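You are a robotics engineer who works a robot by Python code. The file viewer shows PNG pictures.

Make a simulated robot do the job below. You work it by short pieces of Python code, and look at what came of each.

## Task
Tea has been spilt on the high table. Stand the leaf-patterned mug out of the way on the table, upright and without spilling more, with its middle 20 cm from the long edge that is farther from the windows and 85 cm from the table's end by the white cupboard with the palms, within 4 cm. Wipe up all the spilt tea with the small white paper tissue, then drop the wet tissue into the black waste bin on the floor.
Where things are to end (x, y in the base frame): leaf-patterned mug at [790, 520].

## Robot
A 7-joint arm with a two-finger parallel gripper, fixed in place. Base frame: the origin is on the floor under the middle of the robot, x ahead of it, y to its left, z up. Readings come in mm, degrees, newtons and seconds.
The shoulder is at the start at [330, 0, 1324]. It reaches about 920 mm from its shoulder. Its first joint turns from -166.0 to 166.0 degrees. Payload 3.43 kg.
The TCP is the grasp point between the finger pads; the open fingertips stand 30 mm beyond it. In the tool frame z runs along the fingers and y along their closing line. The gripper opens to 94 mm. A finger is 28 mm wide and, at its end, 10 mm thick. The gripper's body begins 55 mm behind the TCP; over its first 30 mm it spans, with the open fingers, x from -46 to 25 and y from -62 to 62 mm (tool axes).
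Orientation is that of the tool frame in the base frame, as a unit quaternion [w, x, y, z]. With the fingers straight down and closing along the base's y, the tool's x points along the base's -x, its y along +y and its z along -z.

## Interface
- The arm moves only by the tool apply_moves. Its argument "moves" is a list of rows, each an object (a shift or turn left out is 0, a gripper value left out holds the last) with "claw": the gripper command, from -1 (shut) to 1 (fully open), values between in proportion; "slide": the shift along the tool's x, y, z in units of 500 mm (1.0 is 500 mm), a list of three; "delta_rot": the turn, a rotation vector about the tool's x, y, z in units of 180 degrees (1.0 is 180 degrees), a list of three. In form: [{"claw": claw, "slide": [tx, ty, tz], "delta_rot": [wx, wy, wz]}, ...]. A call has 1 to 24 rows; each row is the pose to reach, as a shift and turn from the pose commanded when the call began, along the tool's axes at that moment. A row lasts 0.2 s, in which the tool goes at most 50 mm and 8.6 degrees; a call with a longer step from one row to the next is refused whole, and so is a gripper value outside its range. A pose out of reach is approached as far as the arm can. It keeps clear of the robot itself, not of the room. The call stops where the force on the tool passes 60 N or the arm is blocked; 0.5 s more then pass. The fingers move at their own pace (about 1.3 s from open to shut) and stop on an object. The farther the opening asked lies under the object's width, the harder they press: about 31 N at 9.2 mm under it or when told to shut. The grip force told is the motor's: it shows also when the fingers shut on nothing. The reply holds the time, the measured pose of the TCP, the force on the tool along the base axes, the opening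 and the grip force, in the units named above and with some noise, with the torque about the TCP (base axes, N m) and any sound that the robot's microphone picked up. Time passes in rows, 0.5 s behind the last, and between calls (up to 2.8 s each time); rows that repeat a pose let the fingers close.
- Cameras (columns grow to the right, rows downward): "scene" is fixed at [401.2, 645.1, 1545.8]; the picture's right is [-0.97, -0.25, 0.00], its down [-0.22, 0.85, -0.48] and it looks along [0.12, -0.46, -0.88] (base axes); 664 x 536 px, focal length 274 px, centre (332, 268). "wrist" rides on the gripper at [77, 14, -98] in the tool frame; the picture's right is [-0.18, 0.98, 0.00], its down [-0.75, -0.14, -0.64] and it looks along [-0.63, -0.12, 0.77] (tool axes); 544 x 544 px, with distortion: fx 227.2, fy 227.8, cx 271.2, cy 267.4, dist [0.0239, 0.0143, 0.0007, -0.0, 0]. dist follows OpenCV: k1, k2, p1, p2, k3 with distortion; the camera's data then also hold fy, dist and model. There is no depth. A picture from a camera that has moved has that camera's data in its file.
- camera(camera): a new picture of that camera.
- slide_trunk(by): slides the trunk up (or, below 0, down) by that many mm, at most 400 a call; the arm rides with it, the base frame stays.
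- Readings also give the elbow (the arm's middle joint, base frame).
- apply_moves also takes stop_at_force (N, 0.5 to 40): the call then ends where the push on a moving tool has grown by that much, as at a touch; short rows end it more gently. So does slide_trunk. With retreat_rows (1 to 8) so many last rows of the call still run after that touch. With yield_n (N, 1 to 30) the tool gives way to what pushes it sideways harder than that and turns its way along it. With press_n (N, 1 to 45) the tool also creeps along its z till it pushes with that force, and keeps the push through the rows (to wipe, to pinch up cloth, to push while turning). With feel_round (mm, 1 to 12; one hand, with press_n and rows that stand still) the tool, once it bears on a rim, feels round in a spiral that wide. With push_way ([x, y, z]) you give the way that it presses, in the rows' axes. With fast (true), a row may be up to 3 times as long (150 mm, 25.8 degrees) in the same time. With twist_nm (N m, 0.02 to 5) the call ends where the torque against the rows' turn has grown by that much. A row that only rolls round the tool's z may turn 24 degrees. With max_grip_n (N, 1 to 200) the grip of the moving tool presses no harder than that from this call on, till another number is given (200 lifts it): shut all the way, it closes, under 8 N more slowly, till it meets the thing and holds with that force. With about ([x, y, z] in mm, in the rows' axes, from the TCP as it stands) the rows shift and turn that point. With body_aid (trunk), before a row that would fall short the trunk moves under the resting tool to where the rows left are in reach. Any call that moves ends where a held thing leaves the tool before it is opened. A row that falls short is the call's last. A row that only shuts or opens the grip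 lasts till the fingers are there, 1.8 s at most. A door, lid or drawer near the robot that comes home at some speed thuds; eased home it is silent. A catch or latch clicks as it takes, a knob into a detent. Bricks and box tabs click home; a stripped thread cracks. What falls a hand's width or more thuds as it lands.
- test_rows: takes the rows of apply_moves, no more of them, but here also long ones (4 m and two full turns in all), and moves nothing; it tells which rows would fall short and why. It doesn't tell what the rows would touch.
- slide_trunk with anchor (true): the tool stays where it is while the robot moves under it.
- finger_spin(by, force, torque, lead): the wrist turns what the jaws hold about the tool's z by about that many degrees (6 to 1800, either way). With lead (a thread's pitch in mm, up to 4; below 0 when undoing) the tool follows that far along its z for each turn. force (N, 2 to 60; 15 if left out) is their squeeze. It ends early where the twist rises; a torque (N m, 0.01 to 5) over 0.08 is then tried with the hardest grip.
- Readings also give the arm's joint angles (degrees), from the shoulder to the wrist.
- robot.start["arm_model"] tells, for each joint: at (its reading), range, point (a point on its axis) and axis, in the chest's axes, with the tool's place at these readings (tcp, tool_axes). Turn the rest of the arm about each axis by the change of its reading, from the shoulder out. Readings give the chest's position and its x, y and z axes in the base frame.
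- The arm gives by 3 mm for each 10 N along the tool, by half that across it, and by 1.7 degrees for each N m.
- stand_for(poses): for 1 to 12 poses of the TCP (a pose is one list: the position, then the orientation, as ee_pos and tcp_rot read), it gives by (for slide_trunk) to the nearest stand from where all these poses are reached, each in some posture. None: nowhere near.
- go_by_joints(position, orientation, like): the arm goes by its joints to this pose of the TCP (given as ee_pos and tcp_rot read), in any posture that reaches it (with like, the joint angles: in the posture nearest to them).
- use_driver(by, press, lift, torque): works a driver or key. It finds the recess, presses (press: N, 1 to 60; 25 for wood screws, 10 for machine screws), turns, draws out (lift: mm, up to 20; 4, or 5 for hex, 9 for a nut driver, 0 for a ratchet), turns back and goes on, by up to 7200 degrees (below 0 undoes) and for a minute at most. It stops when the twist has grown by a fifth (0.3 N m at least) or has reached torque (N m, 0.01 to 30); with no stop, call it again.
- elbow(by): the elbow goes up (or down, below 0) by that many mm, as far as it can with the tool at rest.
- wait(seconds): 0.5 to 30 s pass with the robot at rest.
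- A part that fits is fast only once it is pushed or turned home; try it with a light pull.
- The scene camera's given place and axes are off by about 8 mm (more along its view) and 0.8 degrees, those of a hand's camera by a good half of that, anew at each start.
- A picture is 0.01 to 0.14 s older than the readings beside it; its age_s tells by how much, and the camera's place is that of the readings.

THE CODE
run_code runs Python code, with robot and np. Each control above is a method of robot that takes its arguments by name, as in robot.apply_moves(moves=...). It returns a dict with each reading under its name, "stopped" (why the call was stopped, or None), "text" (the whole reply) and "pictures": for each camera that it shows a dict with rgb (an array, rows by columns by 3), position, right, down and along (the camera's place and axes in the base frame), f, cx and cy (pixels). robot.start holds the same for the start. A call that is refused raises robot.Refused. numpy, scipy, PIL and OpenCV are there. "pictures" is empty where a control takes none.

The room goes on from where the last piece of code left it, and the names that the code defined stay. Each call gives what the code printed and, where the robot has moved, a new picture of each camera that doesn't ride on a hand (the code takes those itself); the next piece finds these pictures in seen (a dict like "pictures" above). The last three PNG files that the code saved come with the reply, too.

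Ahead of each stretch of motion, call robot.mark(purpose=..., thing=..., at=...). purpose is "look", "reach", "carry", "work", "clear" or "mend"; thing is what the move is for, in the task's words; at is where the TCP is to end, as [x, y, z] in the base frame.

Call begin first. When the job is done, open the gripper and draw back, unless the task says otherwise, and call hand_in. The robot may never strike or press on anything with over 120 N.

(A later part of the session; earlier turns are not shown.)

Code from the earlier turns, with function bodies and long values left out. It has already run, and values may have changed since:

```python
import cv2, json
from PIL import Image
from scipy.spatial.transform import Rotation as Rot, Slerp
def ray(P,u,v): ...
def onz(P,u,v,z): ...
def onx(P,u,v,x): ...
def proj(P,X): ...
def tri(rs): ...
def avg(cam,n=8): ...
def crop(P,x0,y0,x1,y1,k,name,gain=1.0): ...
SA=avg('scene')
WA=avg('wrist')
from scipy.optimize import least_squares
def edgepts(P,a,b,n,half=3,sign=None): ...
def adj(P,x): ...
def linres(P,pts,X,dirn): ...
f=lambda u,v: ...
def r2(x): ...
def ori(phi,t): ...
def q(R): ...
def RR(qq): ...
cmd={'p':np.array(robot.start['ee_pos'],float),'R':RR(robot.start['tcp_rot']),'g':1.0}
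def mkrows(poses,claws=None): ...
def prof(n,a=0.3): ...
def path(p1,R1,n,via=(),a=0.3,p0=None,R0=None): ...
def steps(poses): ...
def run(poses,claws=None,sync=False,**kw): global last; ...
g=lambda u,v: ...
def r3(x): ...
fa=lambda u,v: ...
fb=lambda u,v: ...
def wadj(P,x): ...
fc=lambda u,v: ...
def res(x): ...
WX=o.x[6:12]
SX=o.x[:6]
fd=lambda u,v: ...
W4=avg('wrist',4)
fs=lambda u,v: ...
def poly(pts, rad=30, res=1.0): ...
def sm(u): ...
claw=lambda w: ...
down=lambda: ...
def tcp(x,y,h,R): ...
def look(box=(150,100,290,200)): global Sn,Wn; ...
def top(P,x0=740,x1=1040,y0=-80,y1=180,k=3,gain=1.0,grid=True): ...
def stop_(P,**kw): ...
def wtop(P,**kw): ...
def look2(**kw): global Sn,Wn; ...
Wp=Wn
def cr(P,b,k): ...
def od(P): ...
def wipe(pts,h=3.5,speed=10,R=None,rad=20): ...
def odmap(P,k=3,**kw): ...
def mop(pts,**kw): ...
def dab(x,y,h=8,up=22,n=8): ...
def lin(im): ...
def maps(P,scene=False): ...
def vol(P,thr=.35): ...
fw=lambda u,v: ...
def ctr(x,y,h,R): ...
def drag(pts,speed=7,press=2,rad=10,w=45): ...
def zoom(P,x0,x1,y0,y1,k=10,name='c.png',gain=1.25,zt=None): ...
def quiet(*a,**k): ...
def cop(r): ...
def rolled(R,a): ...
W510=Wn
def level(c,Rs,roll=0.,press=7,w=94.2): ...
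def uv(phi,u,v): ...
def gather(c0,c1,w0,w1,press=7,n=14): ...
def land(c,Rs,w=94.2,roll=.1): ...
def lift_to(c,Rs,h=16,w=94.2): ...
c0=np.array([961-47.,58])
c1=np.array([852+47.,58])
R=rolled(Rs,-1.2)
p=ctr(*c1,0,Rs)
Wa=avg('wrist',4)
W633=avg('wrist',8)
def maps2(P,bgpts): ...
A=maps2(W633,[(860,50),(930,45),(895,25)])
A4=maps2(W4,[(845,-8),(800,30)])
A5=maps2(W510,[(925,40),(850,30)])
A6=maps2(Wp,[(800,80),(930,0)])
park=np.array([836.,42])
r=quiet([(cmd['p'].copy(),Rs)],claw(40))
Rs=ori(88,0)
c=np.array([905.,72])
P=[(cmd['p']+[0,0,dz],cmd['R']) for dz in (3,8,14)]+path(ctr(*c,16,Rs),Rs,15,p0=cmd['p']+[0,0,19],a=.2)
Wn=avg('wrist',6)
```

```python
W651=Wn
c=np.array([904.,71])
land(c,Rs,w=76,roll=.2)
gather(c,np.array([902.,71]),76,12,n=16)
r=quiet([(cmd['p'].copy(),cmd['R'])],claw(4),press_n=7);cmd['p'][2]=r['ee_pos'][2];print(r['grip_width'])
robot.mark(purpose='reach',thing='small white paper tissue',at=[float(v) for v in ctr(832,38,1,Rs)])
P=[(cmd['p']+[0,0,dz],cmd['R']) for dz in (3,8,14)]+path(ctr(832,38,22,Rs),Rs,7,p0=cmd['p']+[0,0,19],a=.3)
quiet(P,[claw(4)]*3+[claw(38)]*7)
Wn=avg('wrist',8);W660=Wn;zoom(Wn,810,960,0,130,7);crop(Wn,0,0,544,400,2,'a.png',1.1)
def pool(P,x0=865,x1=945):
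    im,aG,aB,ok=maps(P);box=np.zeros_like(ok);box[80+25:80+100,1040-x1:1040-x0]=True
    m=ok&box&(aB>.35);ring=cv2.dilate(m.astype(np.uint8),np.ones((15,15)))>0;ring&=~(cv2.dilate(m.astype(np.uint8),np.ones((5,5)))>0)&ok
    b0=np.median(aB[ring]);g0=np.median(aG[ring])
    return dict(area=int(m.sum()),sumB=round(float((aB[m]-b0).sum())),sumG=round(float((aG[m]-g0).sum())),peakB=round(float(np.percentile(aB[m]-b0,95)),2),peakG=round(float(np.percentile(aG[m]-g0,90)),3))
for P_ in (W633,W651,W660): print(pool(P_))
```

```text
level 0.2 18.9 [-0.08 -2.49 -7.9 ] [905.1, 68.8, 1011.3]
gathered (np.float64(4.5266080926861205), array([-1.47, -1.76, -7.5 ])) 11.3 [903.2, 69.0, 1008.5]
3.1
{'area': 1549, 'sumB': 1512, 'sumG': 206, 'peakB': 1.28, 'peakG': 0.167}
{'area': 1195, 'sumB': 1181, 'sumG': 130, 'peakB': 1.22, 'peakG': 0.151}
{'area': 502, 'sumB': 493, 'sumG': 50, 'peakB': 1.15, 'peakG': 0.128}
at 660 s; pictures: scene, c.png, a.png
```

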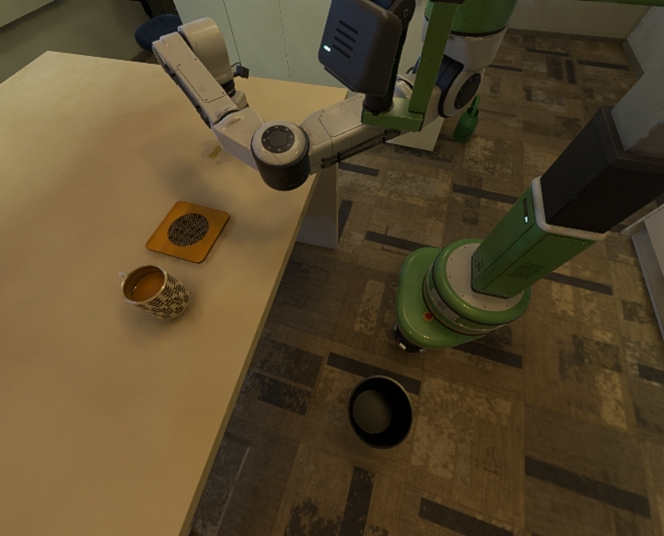

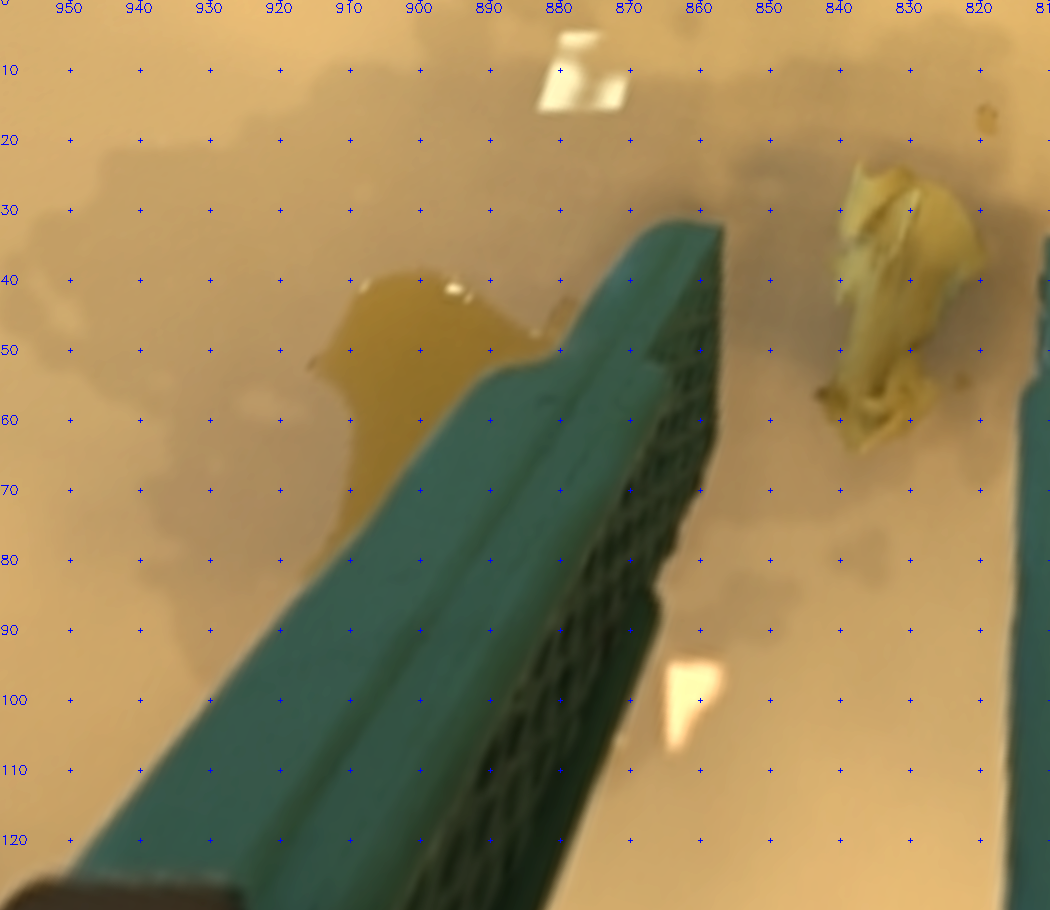

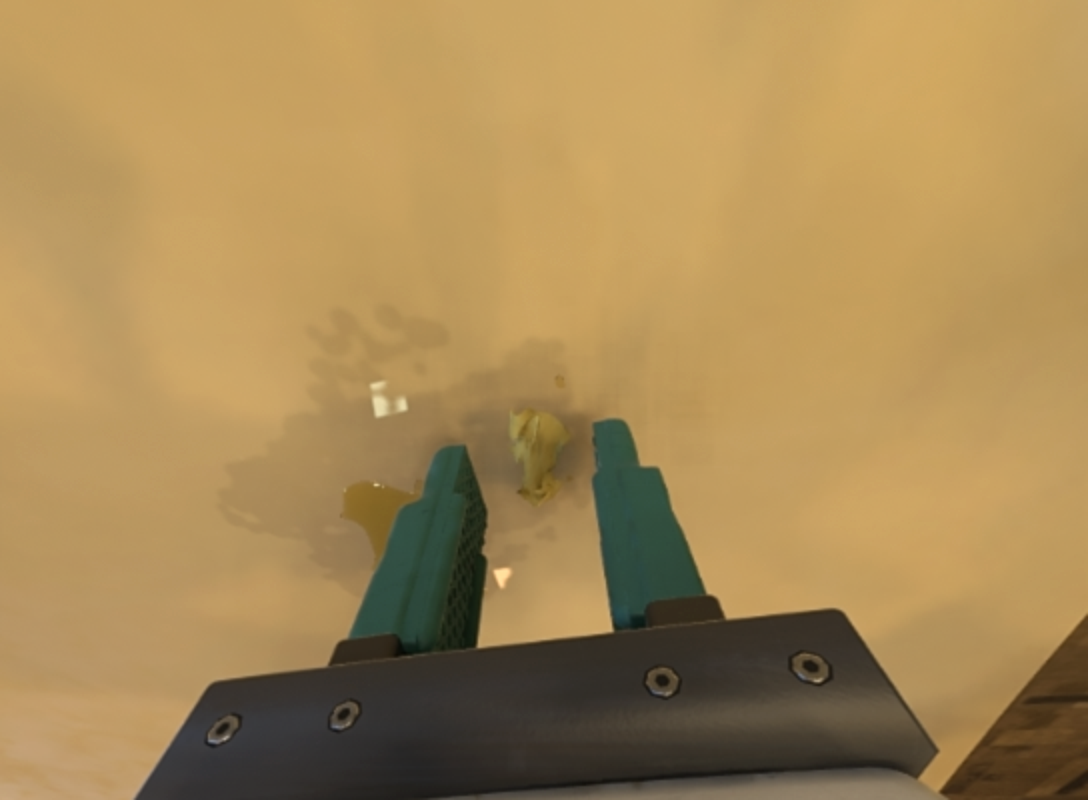

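```python
r=quiet(path(ctr(830,42,1.5,Rs),Rs,6),claw(32))
r=quiet([(cmd['p'].copy(),Rs)],claw(2.8));print(r['grip_width'],r['finger_force'])
robot.mark(purpose='work',thing='spilt tea',at=[float(v) for v in ctr(900,68,1,Rs)])
r=quiet(path(ctr(899,88,32,Rs),Rs,9,via=[ctr(830,42,40,Rs)]),claw(2.8));print(r['grip_width'],r['finger_force'])
Wa=avg('wrist',8);W665=Wa;print(pool(Wa));crop(Wa,0,0,544,400,2,'a.png',1.1);zoom(Wa,810,960,0,130,7)
```

```text
3.8 4.3
3.8 4.3
{'area': 1473, 'sumB': 1396, 'sumG': 182, 'peakB': 1.11, 'peakG': 0.149}
at 665 s; pictures: scene, a.png, c.png
```

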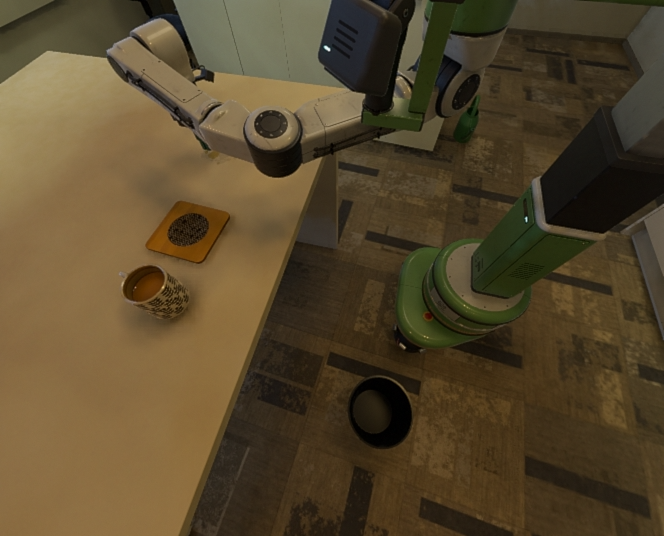

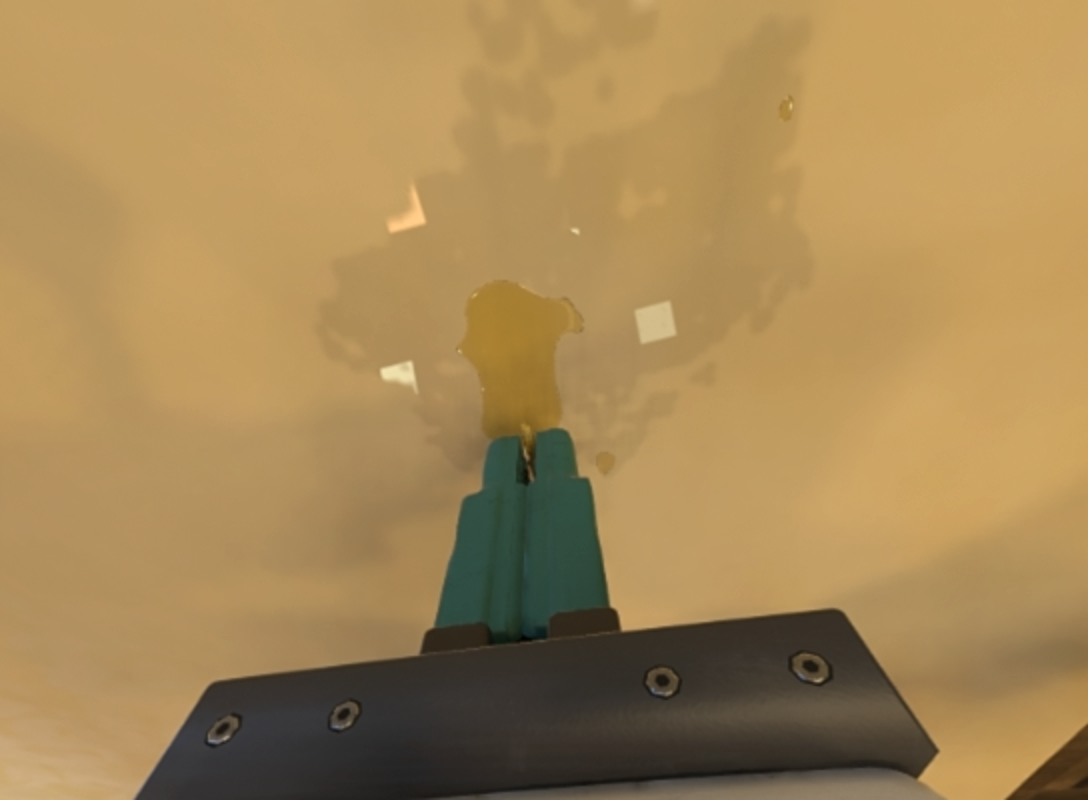

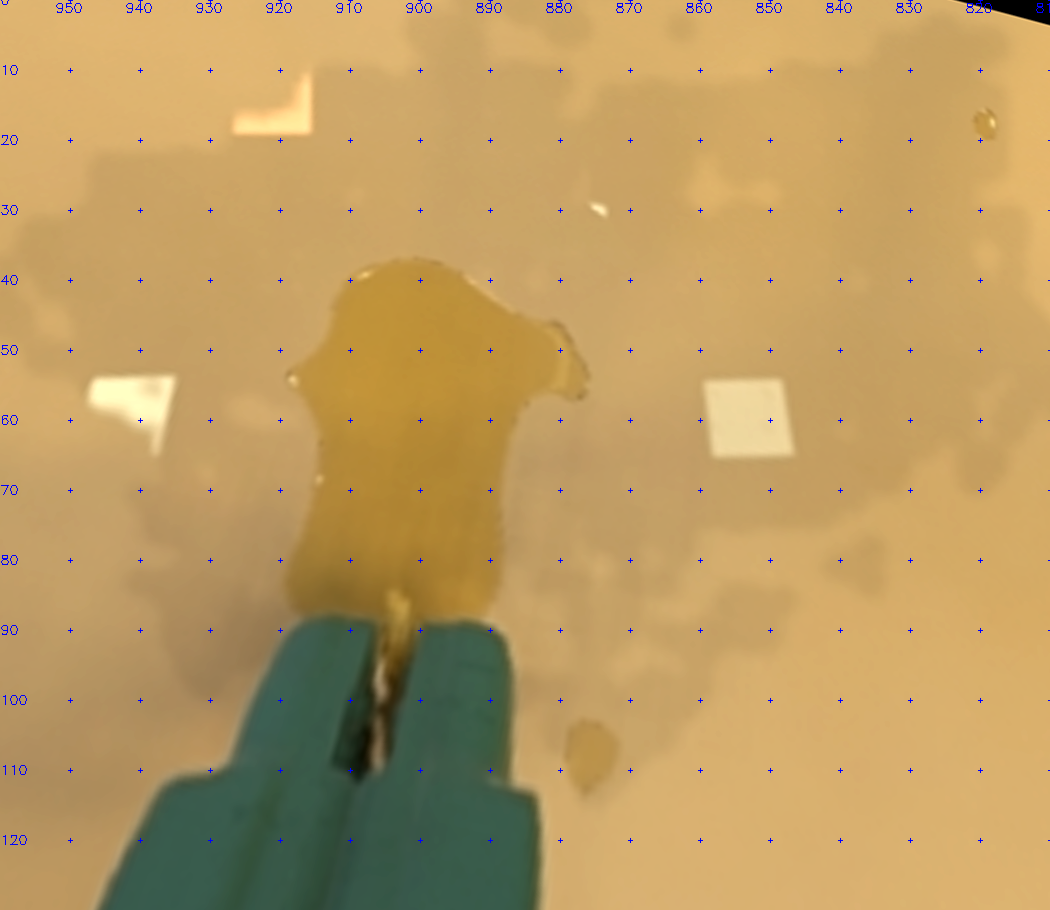

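```python
r=quiet(path(ctr(900,66,0.5,Rs),Rs,7,via=[ctr(900,66,25,Rs)]),claw(2.8));print(r['ee_pos'],r['wrist_force'])
last=robot.wait(seconds=12)
Wb=avg('wrist',4)
r=quiet(path(ctr(899,88,32,Rs),Rs,8,via=[ctr(900,66,32,Rs)]),claw(2.8));print(r['grip_width'],r['finger_force'])
Wn=avg('wrist',8);print(pool(W665),pool(Wn))
bb=(190,120,330,260)
Image.fromarray(np.clip(np.hstack([cr(W665,bb,4),cr(Wb,bb,4),cr(Wn,bb,4)])*1.2,0,255).astype(np.uint8)).save('c.png')
```

```text
[901.2, 62.7, 1011.6] [-0.9, 0.5, 1.2]
3.8 3.9
{'area': 1473, 'sumB': 1396, 'sumG': 182, 'peakB': 1.11, 'peakG': 0.149} {'area': 1947, 'sumB': 1628, 'sumG': 219, 'peakB': 1.14, 'peakG': 0.149}
at 681 s; pictures: scene, c.png
```

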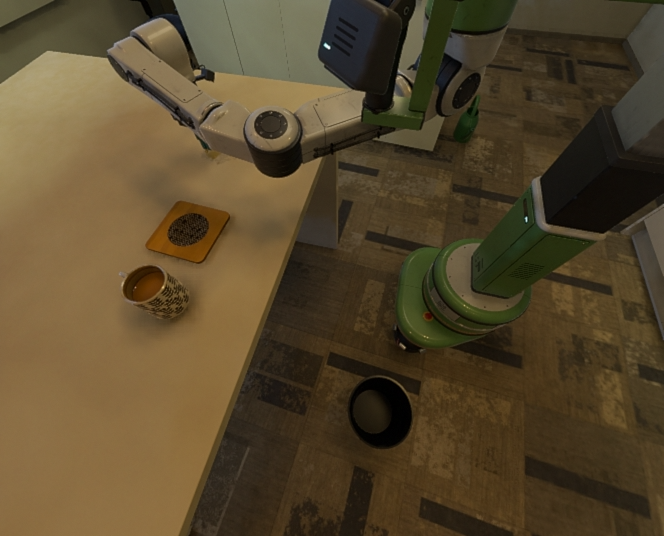

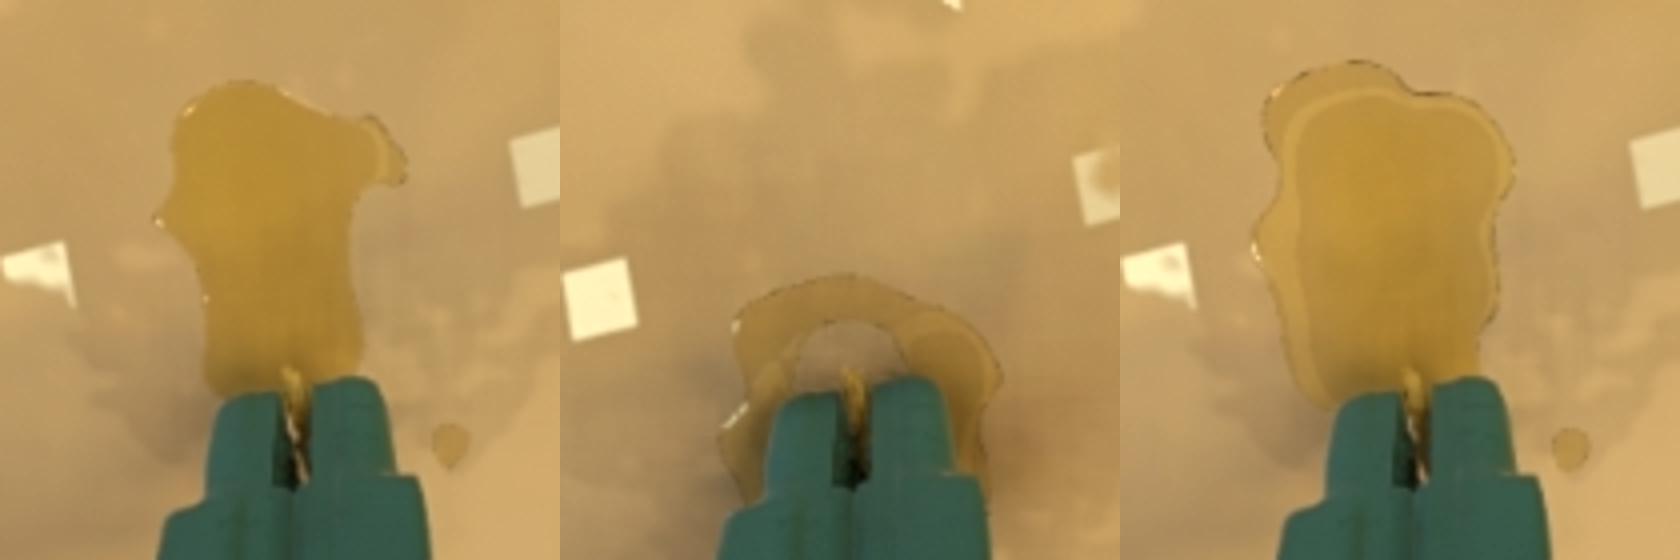

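```python
W681=Wn
c=np.array([899.,63])
robot.mark(purpose='work',thing='spilt tea',at=[float(v) for v in ctr(*c,3,Rs)])
r=quiet(path(ctr(*c,3.5,Rs),Rs,7,via=[ctr(*c,25,Rs)]),claw(2.8))
r=quiet([(cmd['p'].copy(),Rs)],claw(44))
r=quiet(path(ctr(899,90,22,Rs),Rs,7,via=[ctr(*c,24,Rs)]),claw(44))
Wa=avg('wrist',6)
last=robot.wait(seconds=20)
Wn=avg('wrist',6)
bb=(190,120,330,260)
Image.fromarray(np.clip(np.hstack([cr(Wa,bb,5),cr(Wn,bb,5)])*1.2,0,255).astype(np.uint8)).save('a.png');zoom(Wn,850,950,10,110,9)
```

```text
at 706 s; pictures: scene, a.png, c.png
```

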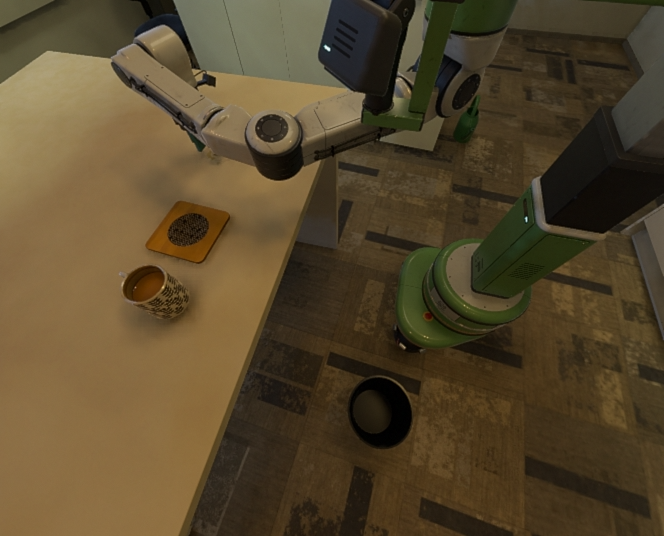

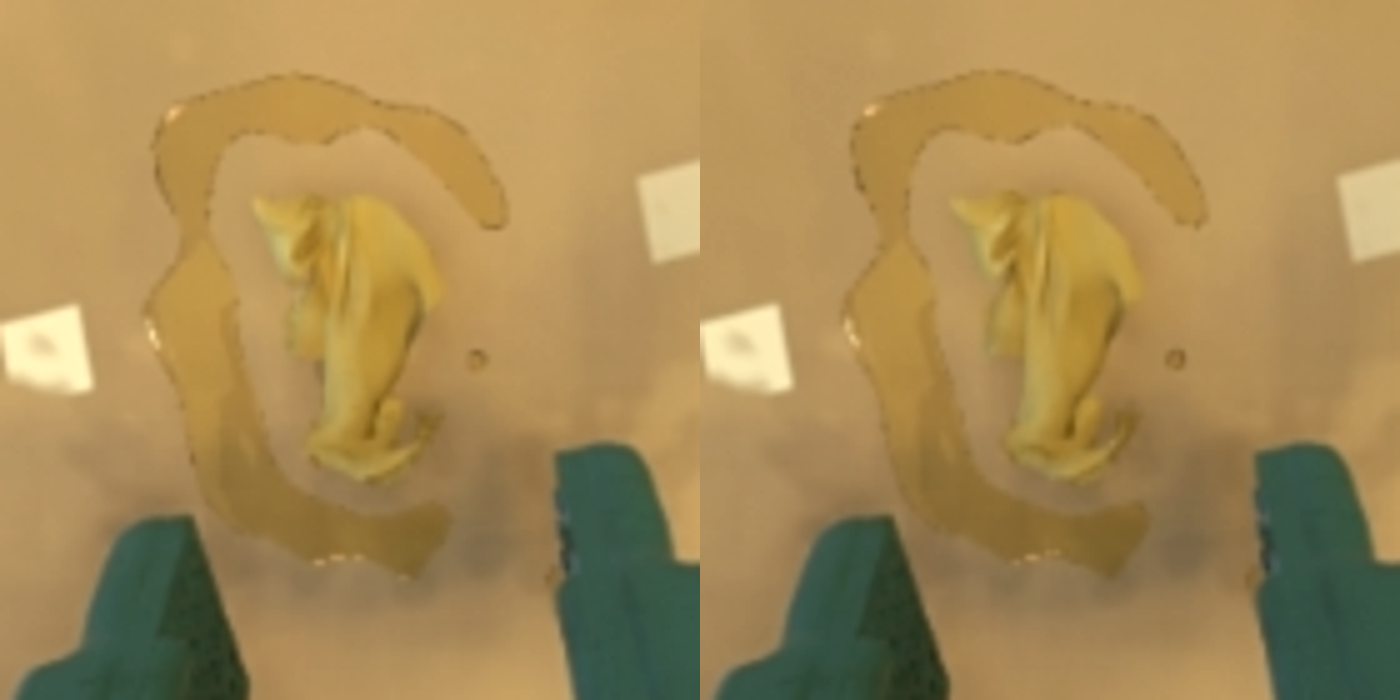

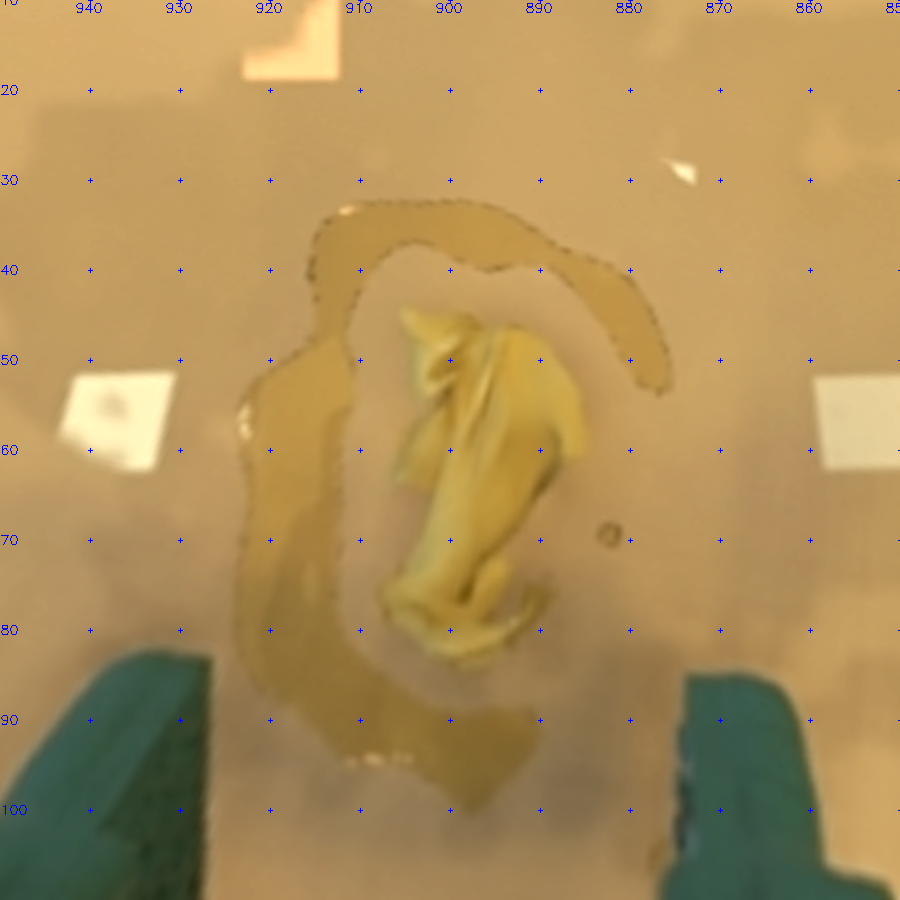

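```python
r=quiet(path(ctr(897,91,2.5,Rs),Rs,5),claw(30));print(r['ee_pos'])
r=quiet([(cmd['p'].copy(),Rs)],claw(0.8));print(r['grip_width'],r['finger_force'])
Wa=avg('wrist',4)
r=quiet(path(ctr(899,100,48,Rs),Rs,10,via=[ctr(897,91,40,Rs)]),claw(0.8));print(r['grip_width'],r['finger_force'])
Wn=avg('wrist',8);print(pool(Wn))
bb=(190,100,330,260)
Image.fromarray(np.clip(np.hstack([cr(Wa,bb,5),cr(Wn,bb,5)])*1.2,0,255).astype(np.uint8)).save('a.png');zoom(Wn,850,950,10,110,9)
Sn=avg('scene',12);crop(Sn,170,100,270,180,10,'b.png',1.5)
```

```text
[898.7, 88.9, 1011.9]
2.4 31.1
2.4 30.9
{'area': 2151, 'sumB': 1847, 'sumG': 221, 'peakB': 1.17, 'peakG': 0.146}
at 712 s; pictures: scene, a.png, c.png, b.png
```

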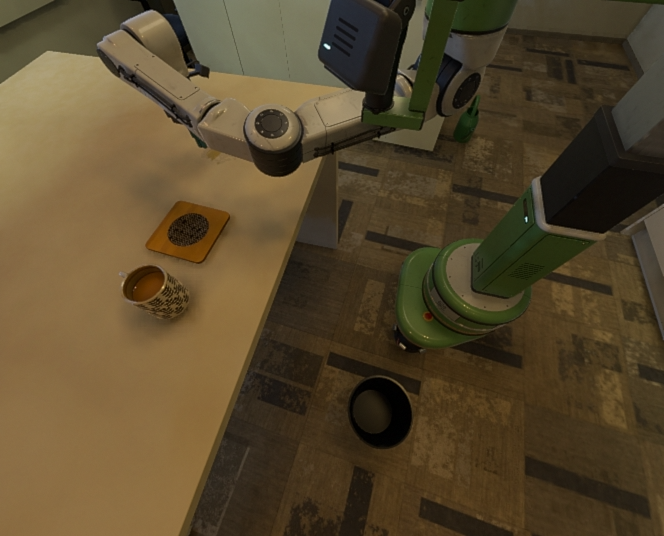

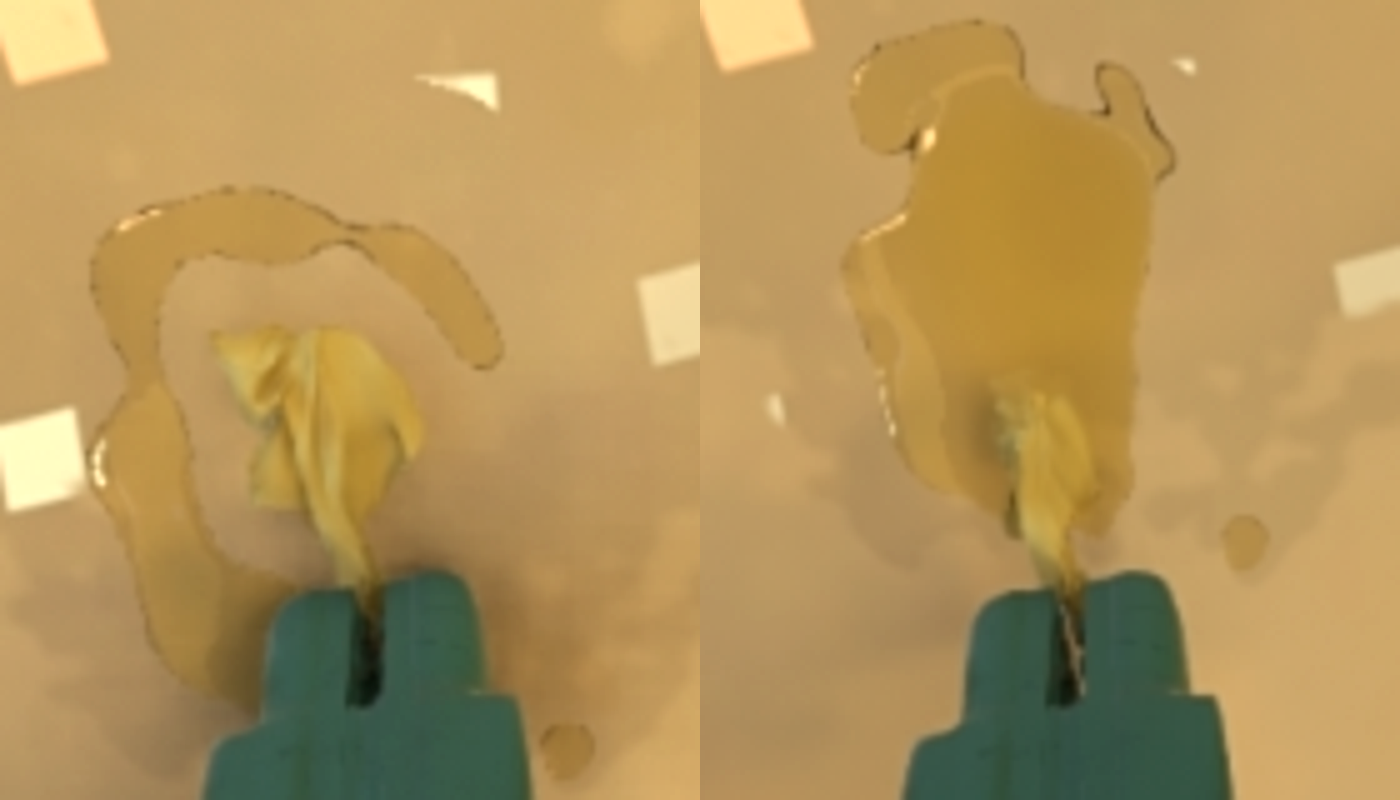

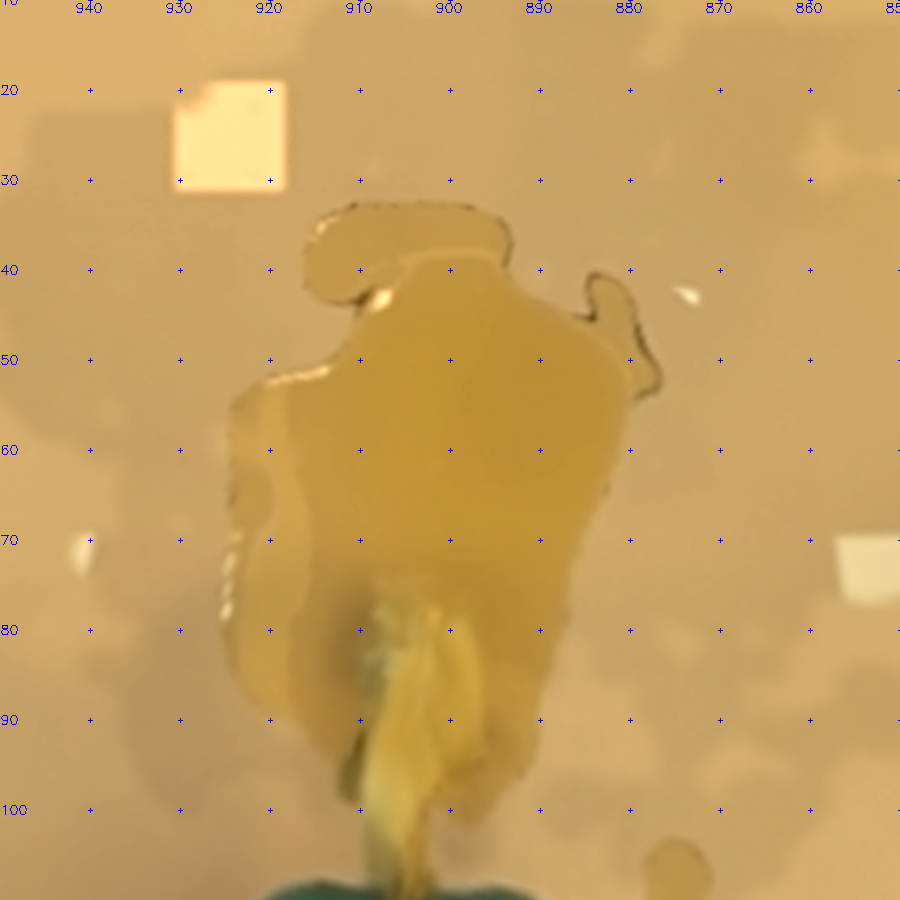

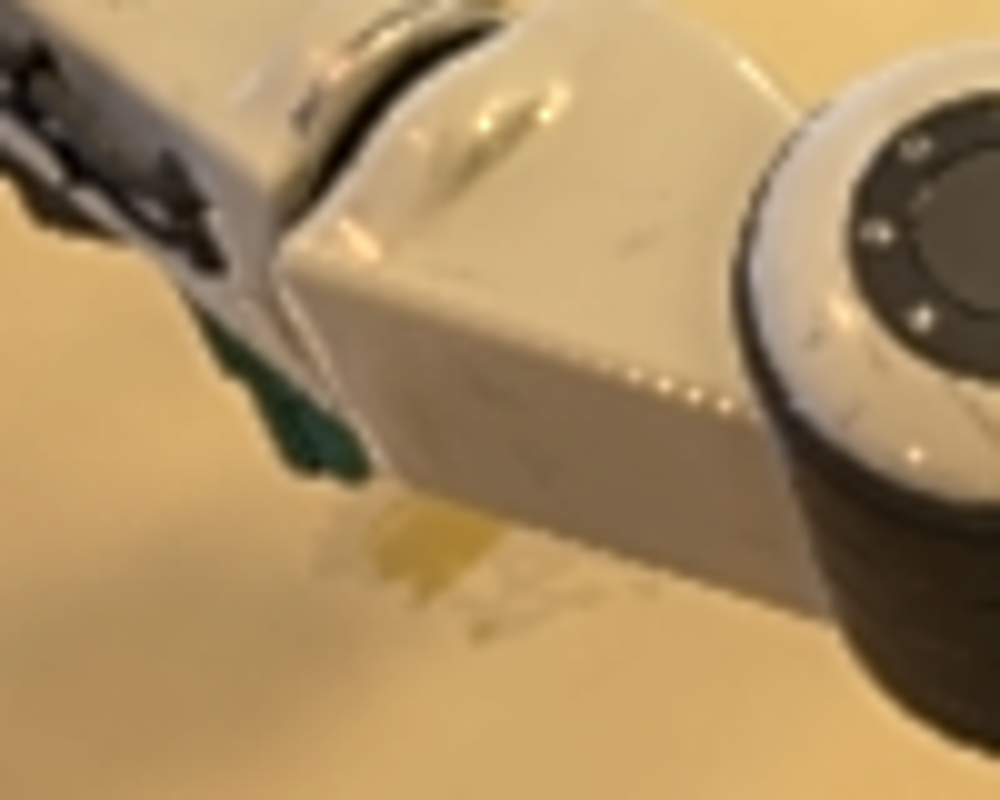

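```python
SC=adj(SA,SX);V0=wadj(WA,WX)
bs=[g(*p) for p in [(696,815),(712,772),(760,751),(806,775),(826,825),(810,874),(765,896),(716,872)]]
bw=[g(*p) for p in [(459,145),(480,76),(530,49),(580,76),(605,148),(586,216),(535,247),(482,218)]]
ob=least_squares(lambda x:[np.linalg.norm(onz(SC,*p,x[2])[:2]-x[:2])-x[3] for p in bs]+[np.linalg.norm(onz(V0,*p,x[2])[:2]-x[:2])-x[3] for p in bw],[215,580,290,130]);print(ob.x,np.abs(ob.fun).max())
BIN=ob.x;Rb=ori(92,0);drop=np.r_[BIN[:2],BIN[2]+50]
p0=cmd['p'].copy()
fn,L=poly([p0,[800,150,1125],[450,400,1125],[BIN[0]+10,BIN[1]-8,1000],drop+[0,0,400]],rad=[60,140,140])
sl=Slerp([0,1],Rot.concatenate([cmd['R'],Rb]));ss=prof(24,.25)
PB=[(fn(s*L),sl(min(s,1))) for s in ss]
print(L,steps(PB),robot.test_rows(moves=mkrows(PB))['text']);print(np.array([p for p,_ in PB]).round())
print(robot.stand_for(poses=[[*map(float,drop),*q(Rb)]])['text'])
```

```text
[234.91 584.09 265.58 131.73] 2.1798700100299016
1107.346999623195 (np.float64(58.19876200902031), np.float64(0.21022773179167945)) would fall short: row 4, 5, 6, 7, 8, 9, 10, 11, 12, 13 (row 4: the arm would meet the robot's body; short by 10.0 mm and 0.0 degrees; another posture of the arm reaches the last pose; with body_aid the robot looks for a place from which the rows are in reach)
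[[ 896.  102. 1061.]
 [ 883.  108. 1070.]
 [ 860.  120. 1085.]
 [ 826.  137. 1106.]
 [ 783.  163. 1122.]
 [ 736.  196. 1125.]
 [ 689.  229. 1125.]
 [ 641.  263. 1125.]
 [ 594.  297. 1125.]
 [ 547.  331. 1125.]
 [ 500.  365. 1120.]
 [ 455.  400. 1110.]
 [ 411.  435. 1095.]
 [ 369.  470. 1075.]
 [ 329.  504. 1050.]
 [ 292.  535. 1017.]
 [ 264.  559.  972.]
 [ 247.  574.  919.]
 [ 240.  580.  862.]
 [ 238.  581.  810.]
 [ 237.  583.  767.]
 [ 236.  584.  736.]
 [ 235.  584.  720.]
 [ 235.  584.  716.]]
by: -400.0
at 712 s; pictures: scene
```

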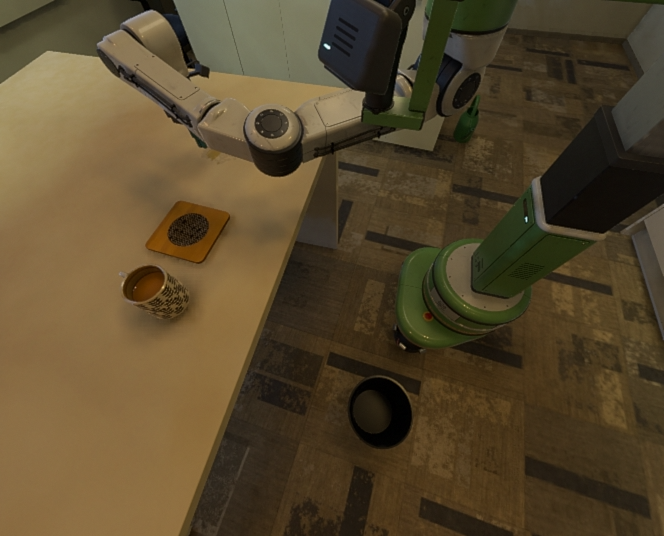

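```python
drop=np.array([228,583,335.])
pol=lambda r_,a,z:np.array([330+r_*np.cos(np.radians(a)),r_*np.sin(np.radians(a)),z])
for rad,z in ((550,1095),(565,1090),(570,1085)):
    fn,L=poly([p0,pol(rad+15,22,z),pol(rad+10,48,z),pol(rad+15,76,z),[drop[0]+12,drop[1]-2,1010],drop+[0,0,400]],rad=[70,130,130,140])
    ss=prof(30,.18);PB=[(fn(s*L),sl(min(s,1))) for s in ss]
    t=robot.test_rows(moves=mkrows(PB[:20]+PB[23::2]))['text'];print(rad,z,L,steps(PB),t,min(np.linalg.norm(p[:2]-[790,519]) for p,_ in PB))
    if 'every row' in t: break
```

```text
550 1095 1131.168787300412 (np.float64(44.31557749762883), np.float64(0.15670782745712244)) would fall short: row 8, 9, 10, 11, 12, 13, 14, 15, 16 (row 8: the arm would meet the robot's body; short by 19.0 mm and 0.0 degrees; another posture of the arm reaches the last pose; with body_aid the robot looks for a place from which the rows are in reach) 147.8097566763378
565 1090 1142.479602094916 (np.float64(44.75870158679305), np.float64(0.15670782745712244)) every row is in reach 132.8739875214721
at 712 s; pictures: scene
```

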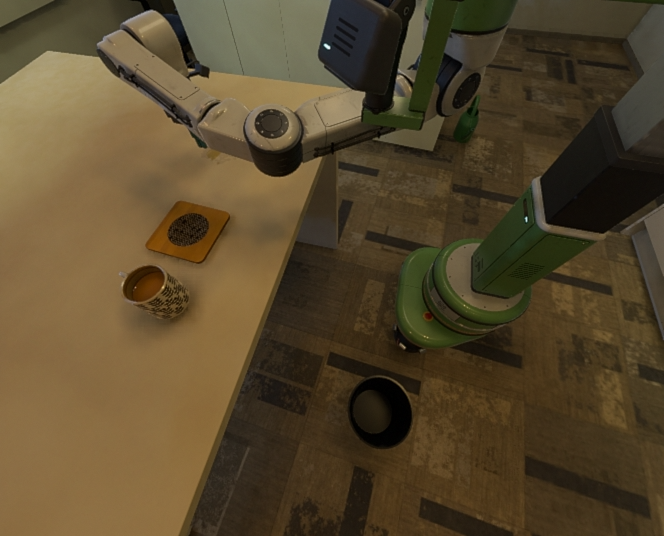

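```python
rad,z=568,1088
fn,L=poly([p0,pol(rad+15,22,z),pol(rad+10,48,z),pol(rad+15,76,z),[drop[0]+20,drop[1]-2,1030],[drop[0],drop[1],910]],rad=[70,130,130,140])
ss=prof(24,.17);PB=[(fn(s*L),sl(min(s,1))) for s in ss]
t=robot.test_rows(moves=mkrows(PB))['text'];print(L,steps(PB),t)
if 'every row' in t and steps(PB)[0]<50:
    robot.mark(purpose='carry',thing='wet tissue to the black waste bin',at=[float(v) for v in drop])
    r=run(PB,-1.0)
    Wn=avg('wrist',3);crop(Wn,0,0,544,544,2,'a.png',1.2)
    Sn=avg('scene',12);crop(Sn,180,120,280,180,12,'b.png',1.5)
```

```text
983.966015287119 (np.float64(47.7052431967052), np.float64(0.19393045067138603)) every row is in reach
clock: 717.3
ee_pos: [225.2, 579.5, 911.8]
tcp_rot: [0.003, 0.718, -0.696, -0.001]
wrist_force: [-0.9, -0.2, -0.5]
torque: [0.0, 0.0, -0.03]
grip_width: 2.3
finger_force: 30.7
joint angles: [-136.1, 76.7, 84.0, 65.3, -75.2, -90.1, -20.4]
elbow: [97.3, 278.1, 1129.1]
joints allow a turn about the tool's z of: [190.0, -150.0]
trunk travel left (down, up): [-404.0, 206.0]
chest position: [330.2, -0.1, 1209.6]
chest axes: [[1.0, 0.0, 0.0], [0.0, 1.0, -0.0002], [0.0, 0.0002, 1.0]]
at 718 s; pictures: scene, a.png, b.png
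```

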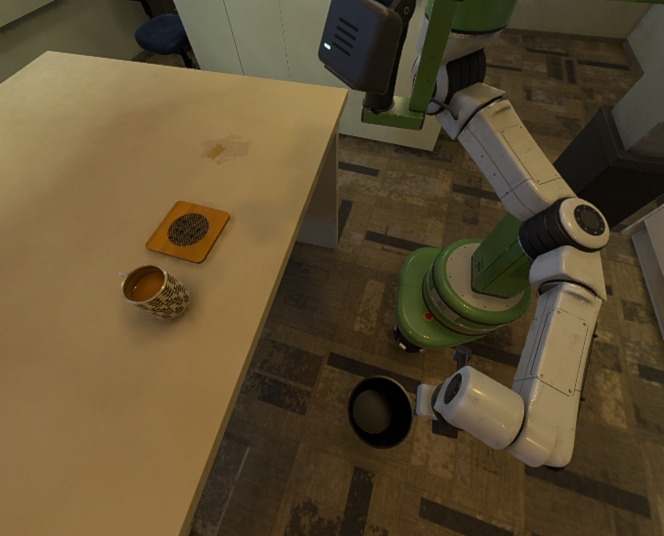

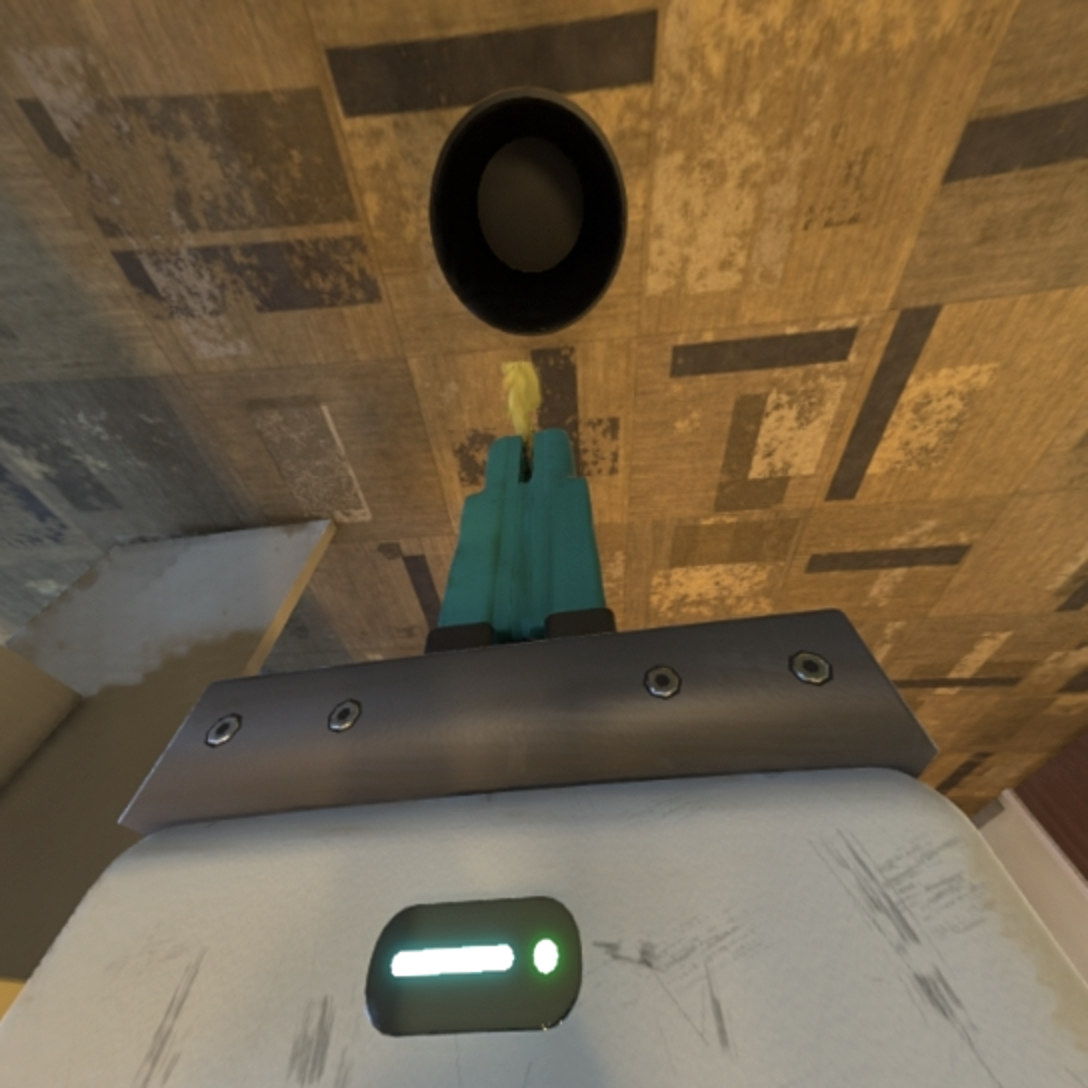

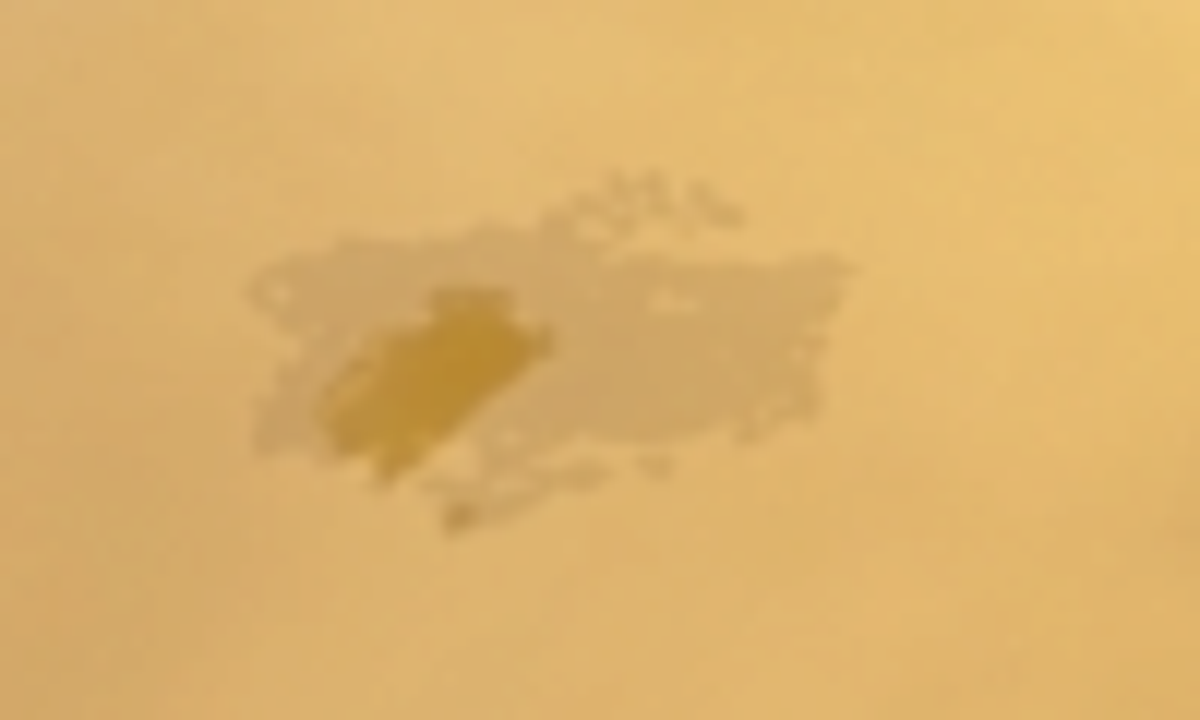

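```python
V=wadj(Wn,WX);bw2=[g(*p) for p in [(430,215),(455,125),(527,86),(597,120),(627,205),(603,295),(530,337),(458,302)]]
ob=least_squares(lambda x:[np.linalg.norm(onz(SC,*p,x[2])[:2]-x[:2])-x[3] for p in bs]+[np.linalg.norm(onz(V0,*p,x[2])[:2]-x[:2])-x[3] for p in bw]+[np.linalg.norm(onz(V,*p,x[2])[:2]-x[:2])-x[3] for p in bw2],BIN);print(ob.x)
drop=np.r_[ob.x[0],ob.x[1]+15,max(335,ob.x[2]+55)]
robot.mark(purpose='carry',thing='wet tissue to the black waste bin',at=[float(v) for v in drop])
last=robot.slide_trunk(by=-400);print(last['text'])
cmd['p']=np.array(last['ee_pos'],float)
P=path(drop,Rb,8);t=robot.test_rows(moves=mkrows(P))['text'];print(steps(P),t)
if 'every row' in t and not last['stopped']:
    r=run(P,-1.0)
    Wa=avg('wrist',3);crop(Wa,0,0,544,544,2,'a.png',1.2)
```

```text
[235.29 583.65 269.55 131.92]
clock: 723.4
ee_pos: [226.3, 579.1, 512.7]
tcp_rot: [0.003, 0.721, -0.693, -0.001]
wrist_force: [-0.1, 0.9, -0.3]
torque: [0.01, -0.01, 0.02]
grip_width: 2.3
finger_force: 31.2
joint angles: [-136.1, 76.8, 84.2, 65.4, -75.4, -89.9, -20.9]
elbow: [95.1, 282.7, 731.3]
trunk travel left (down, up): [-4.0, 606.0]
chest position: [330.5, 0.3, 808.8]
chest axes: [[1.0, 0.0, 0.0], [0.0, 1.0, -0.0002], [0.0, 0.0002, 1.0]]
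(np.float64(29.681007085383772), np.float64(0.0)) every row is in reach
clock: 726.1
ee_pos: [231.8, 598.2, 333.5]
tcp_rot: [0.002, 0.721, -0.693, -0.002]
wrist_force: [0.7, 0.3, 0.1]
torque: [0.0, -0.05, 0.01]
grip_width: 2.3
finger_force: 31.2
joint angles: [-125.2, 63.9, 85.4, 39.8, -69.1, -73.2, -9.0]
elbow: [166.4, 293.7, 649.2]
joints allow a turn about the tool's z of: [180.0, -160.0]
trunk travel left (down, up): [-4.0, 606.0]
chest position: [330.0, -0.2, 808.4]
chest axes: [[1.0, 0.0, 0.0], [0.0, 1.0, -0.0002], [0.0, 0.0002, 1.0]]
at 727 s; pictures: scene, a.png
```

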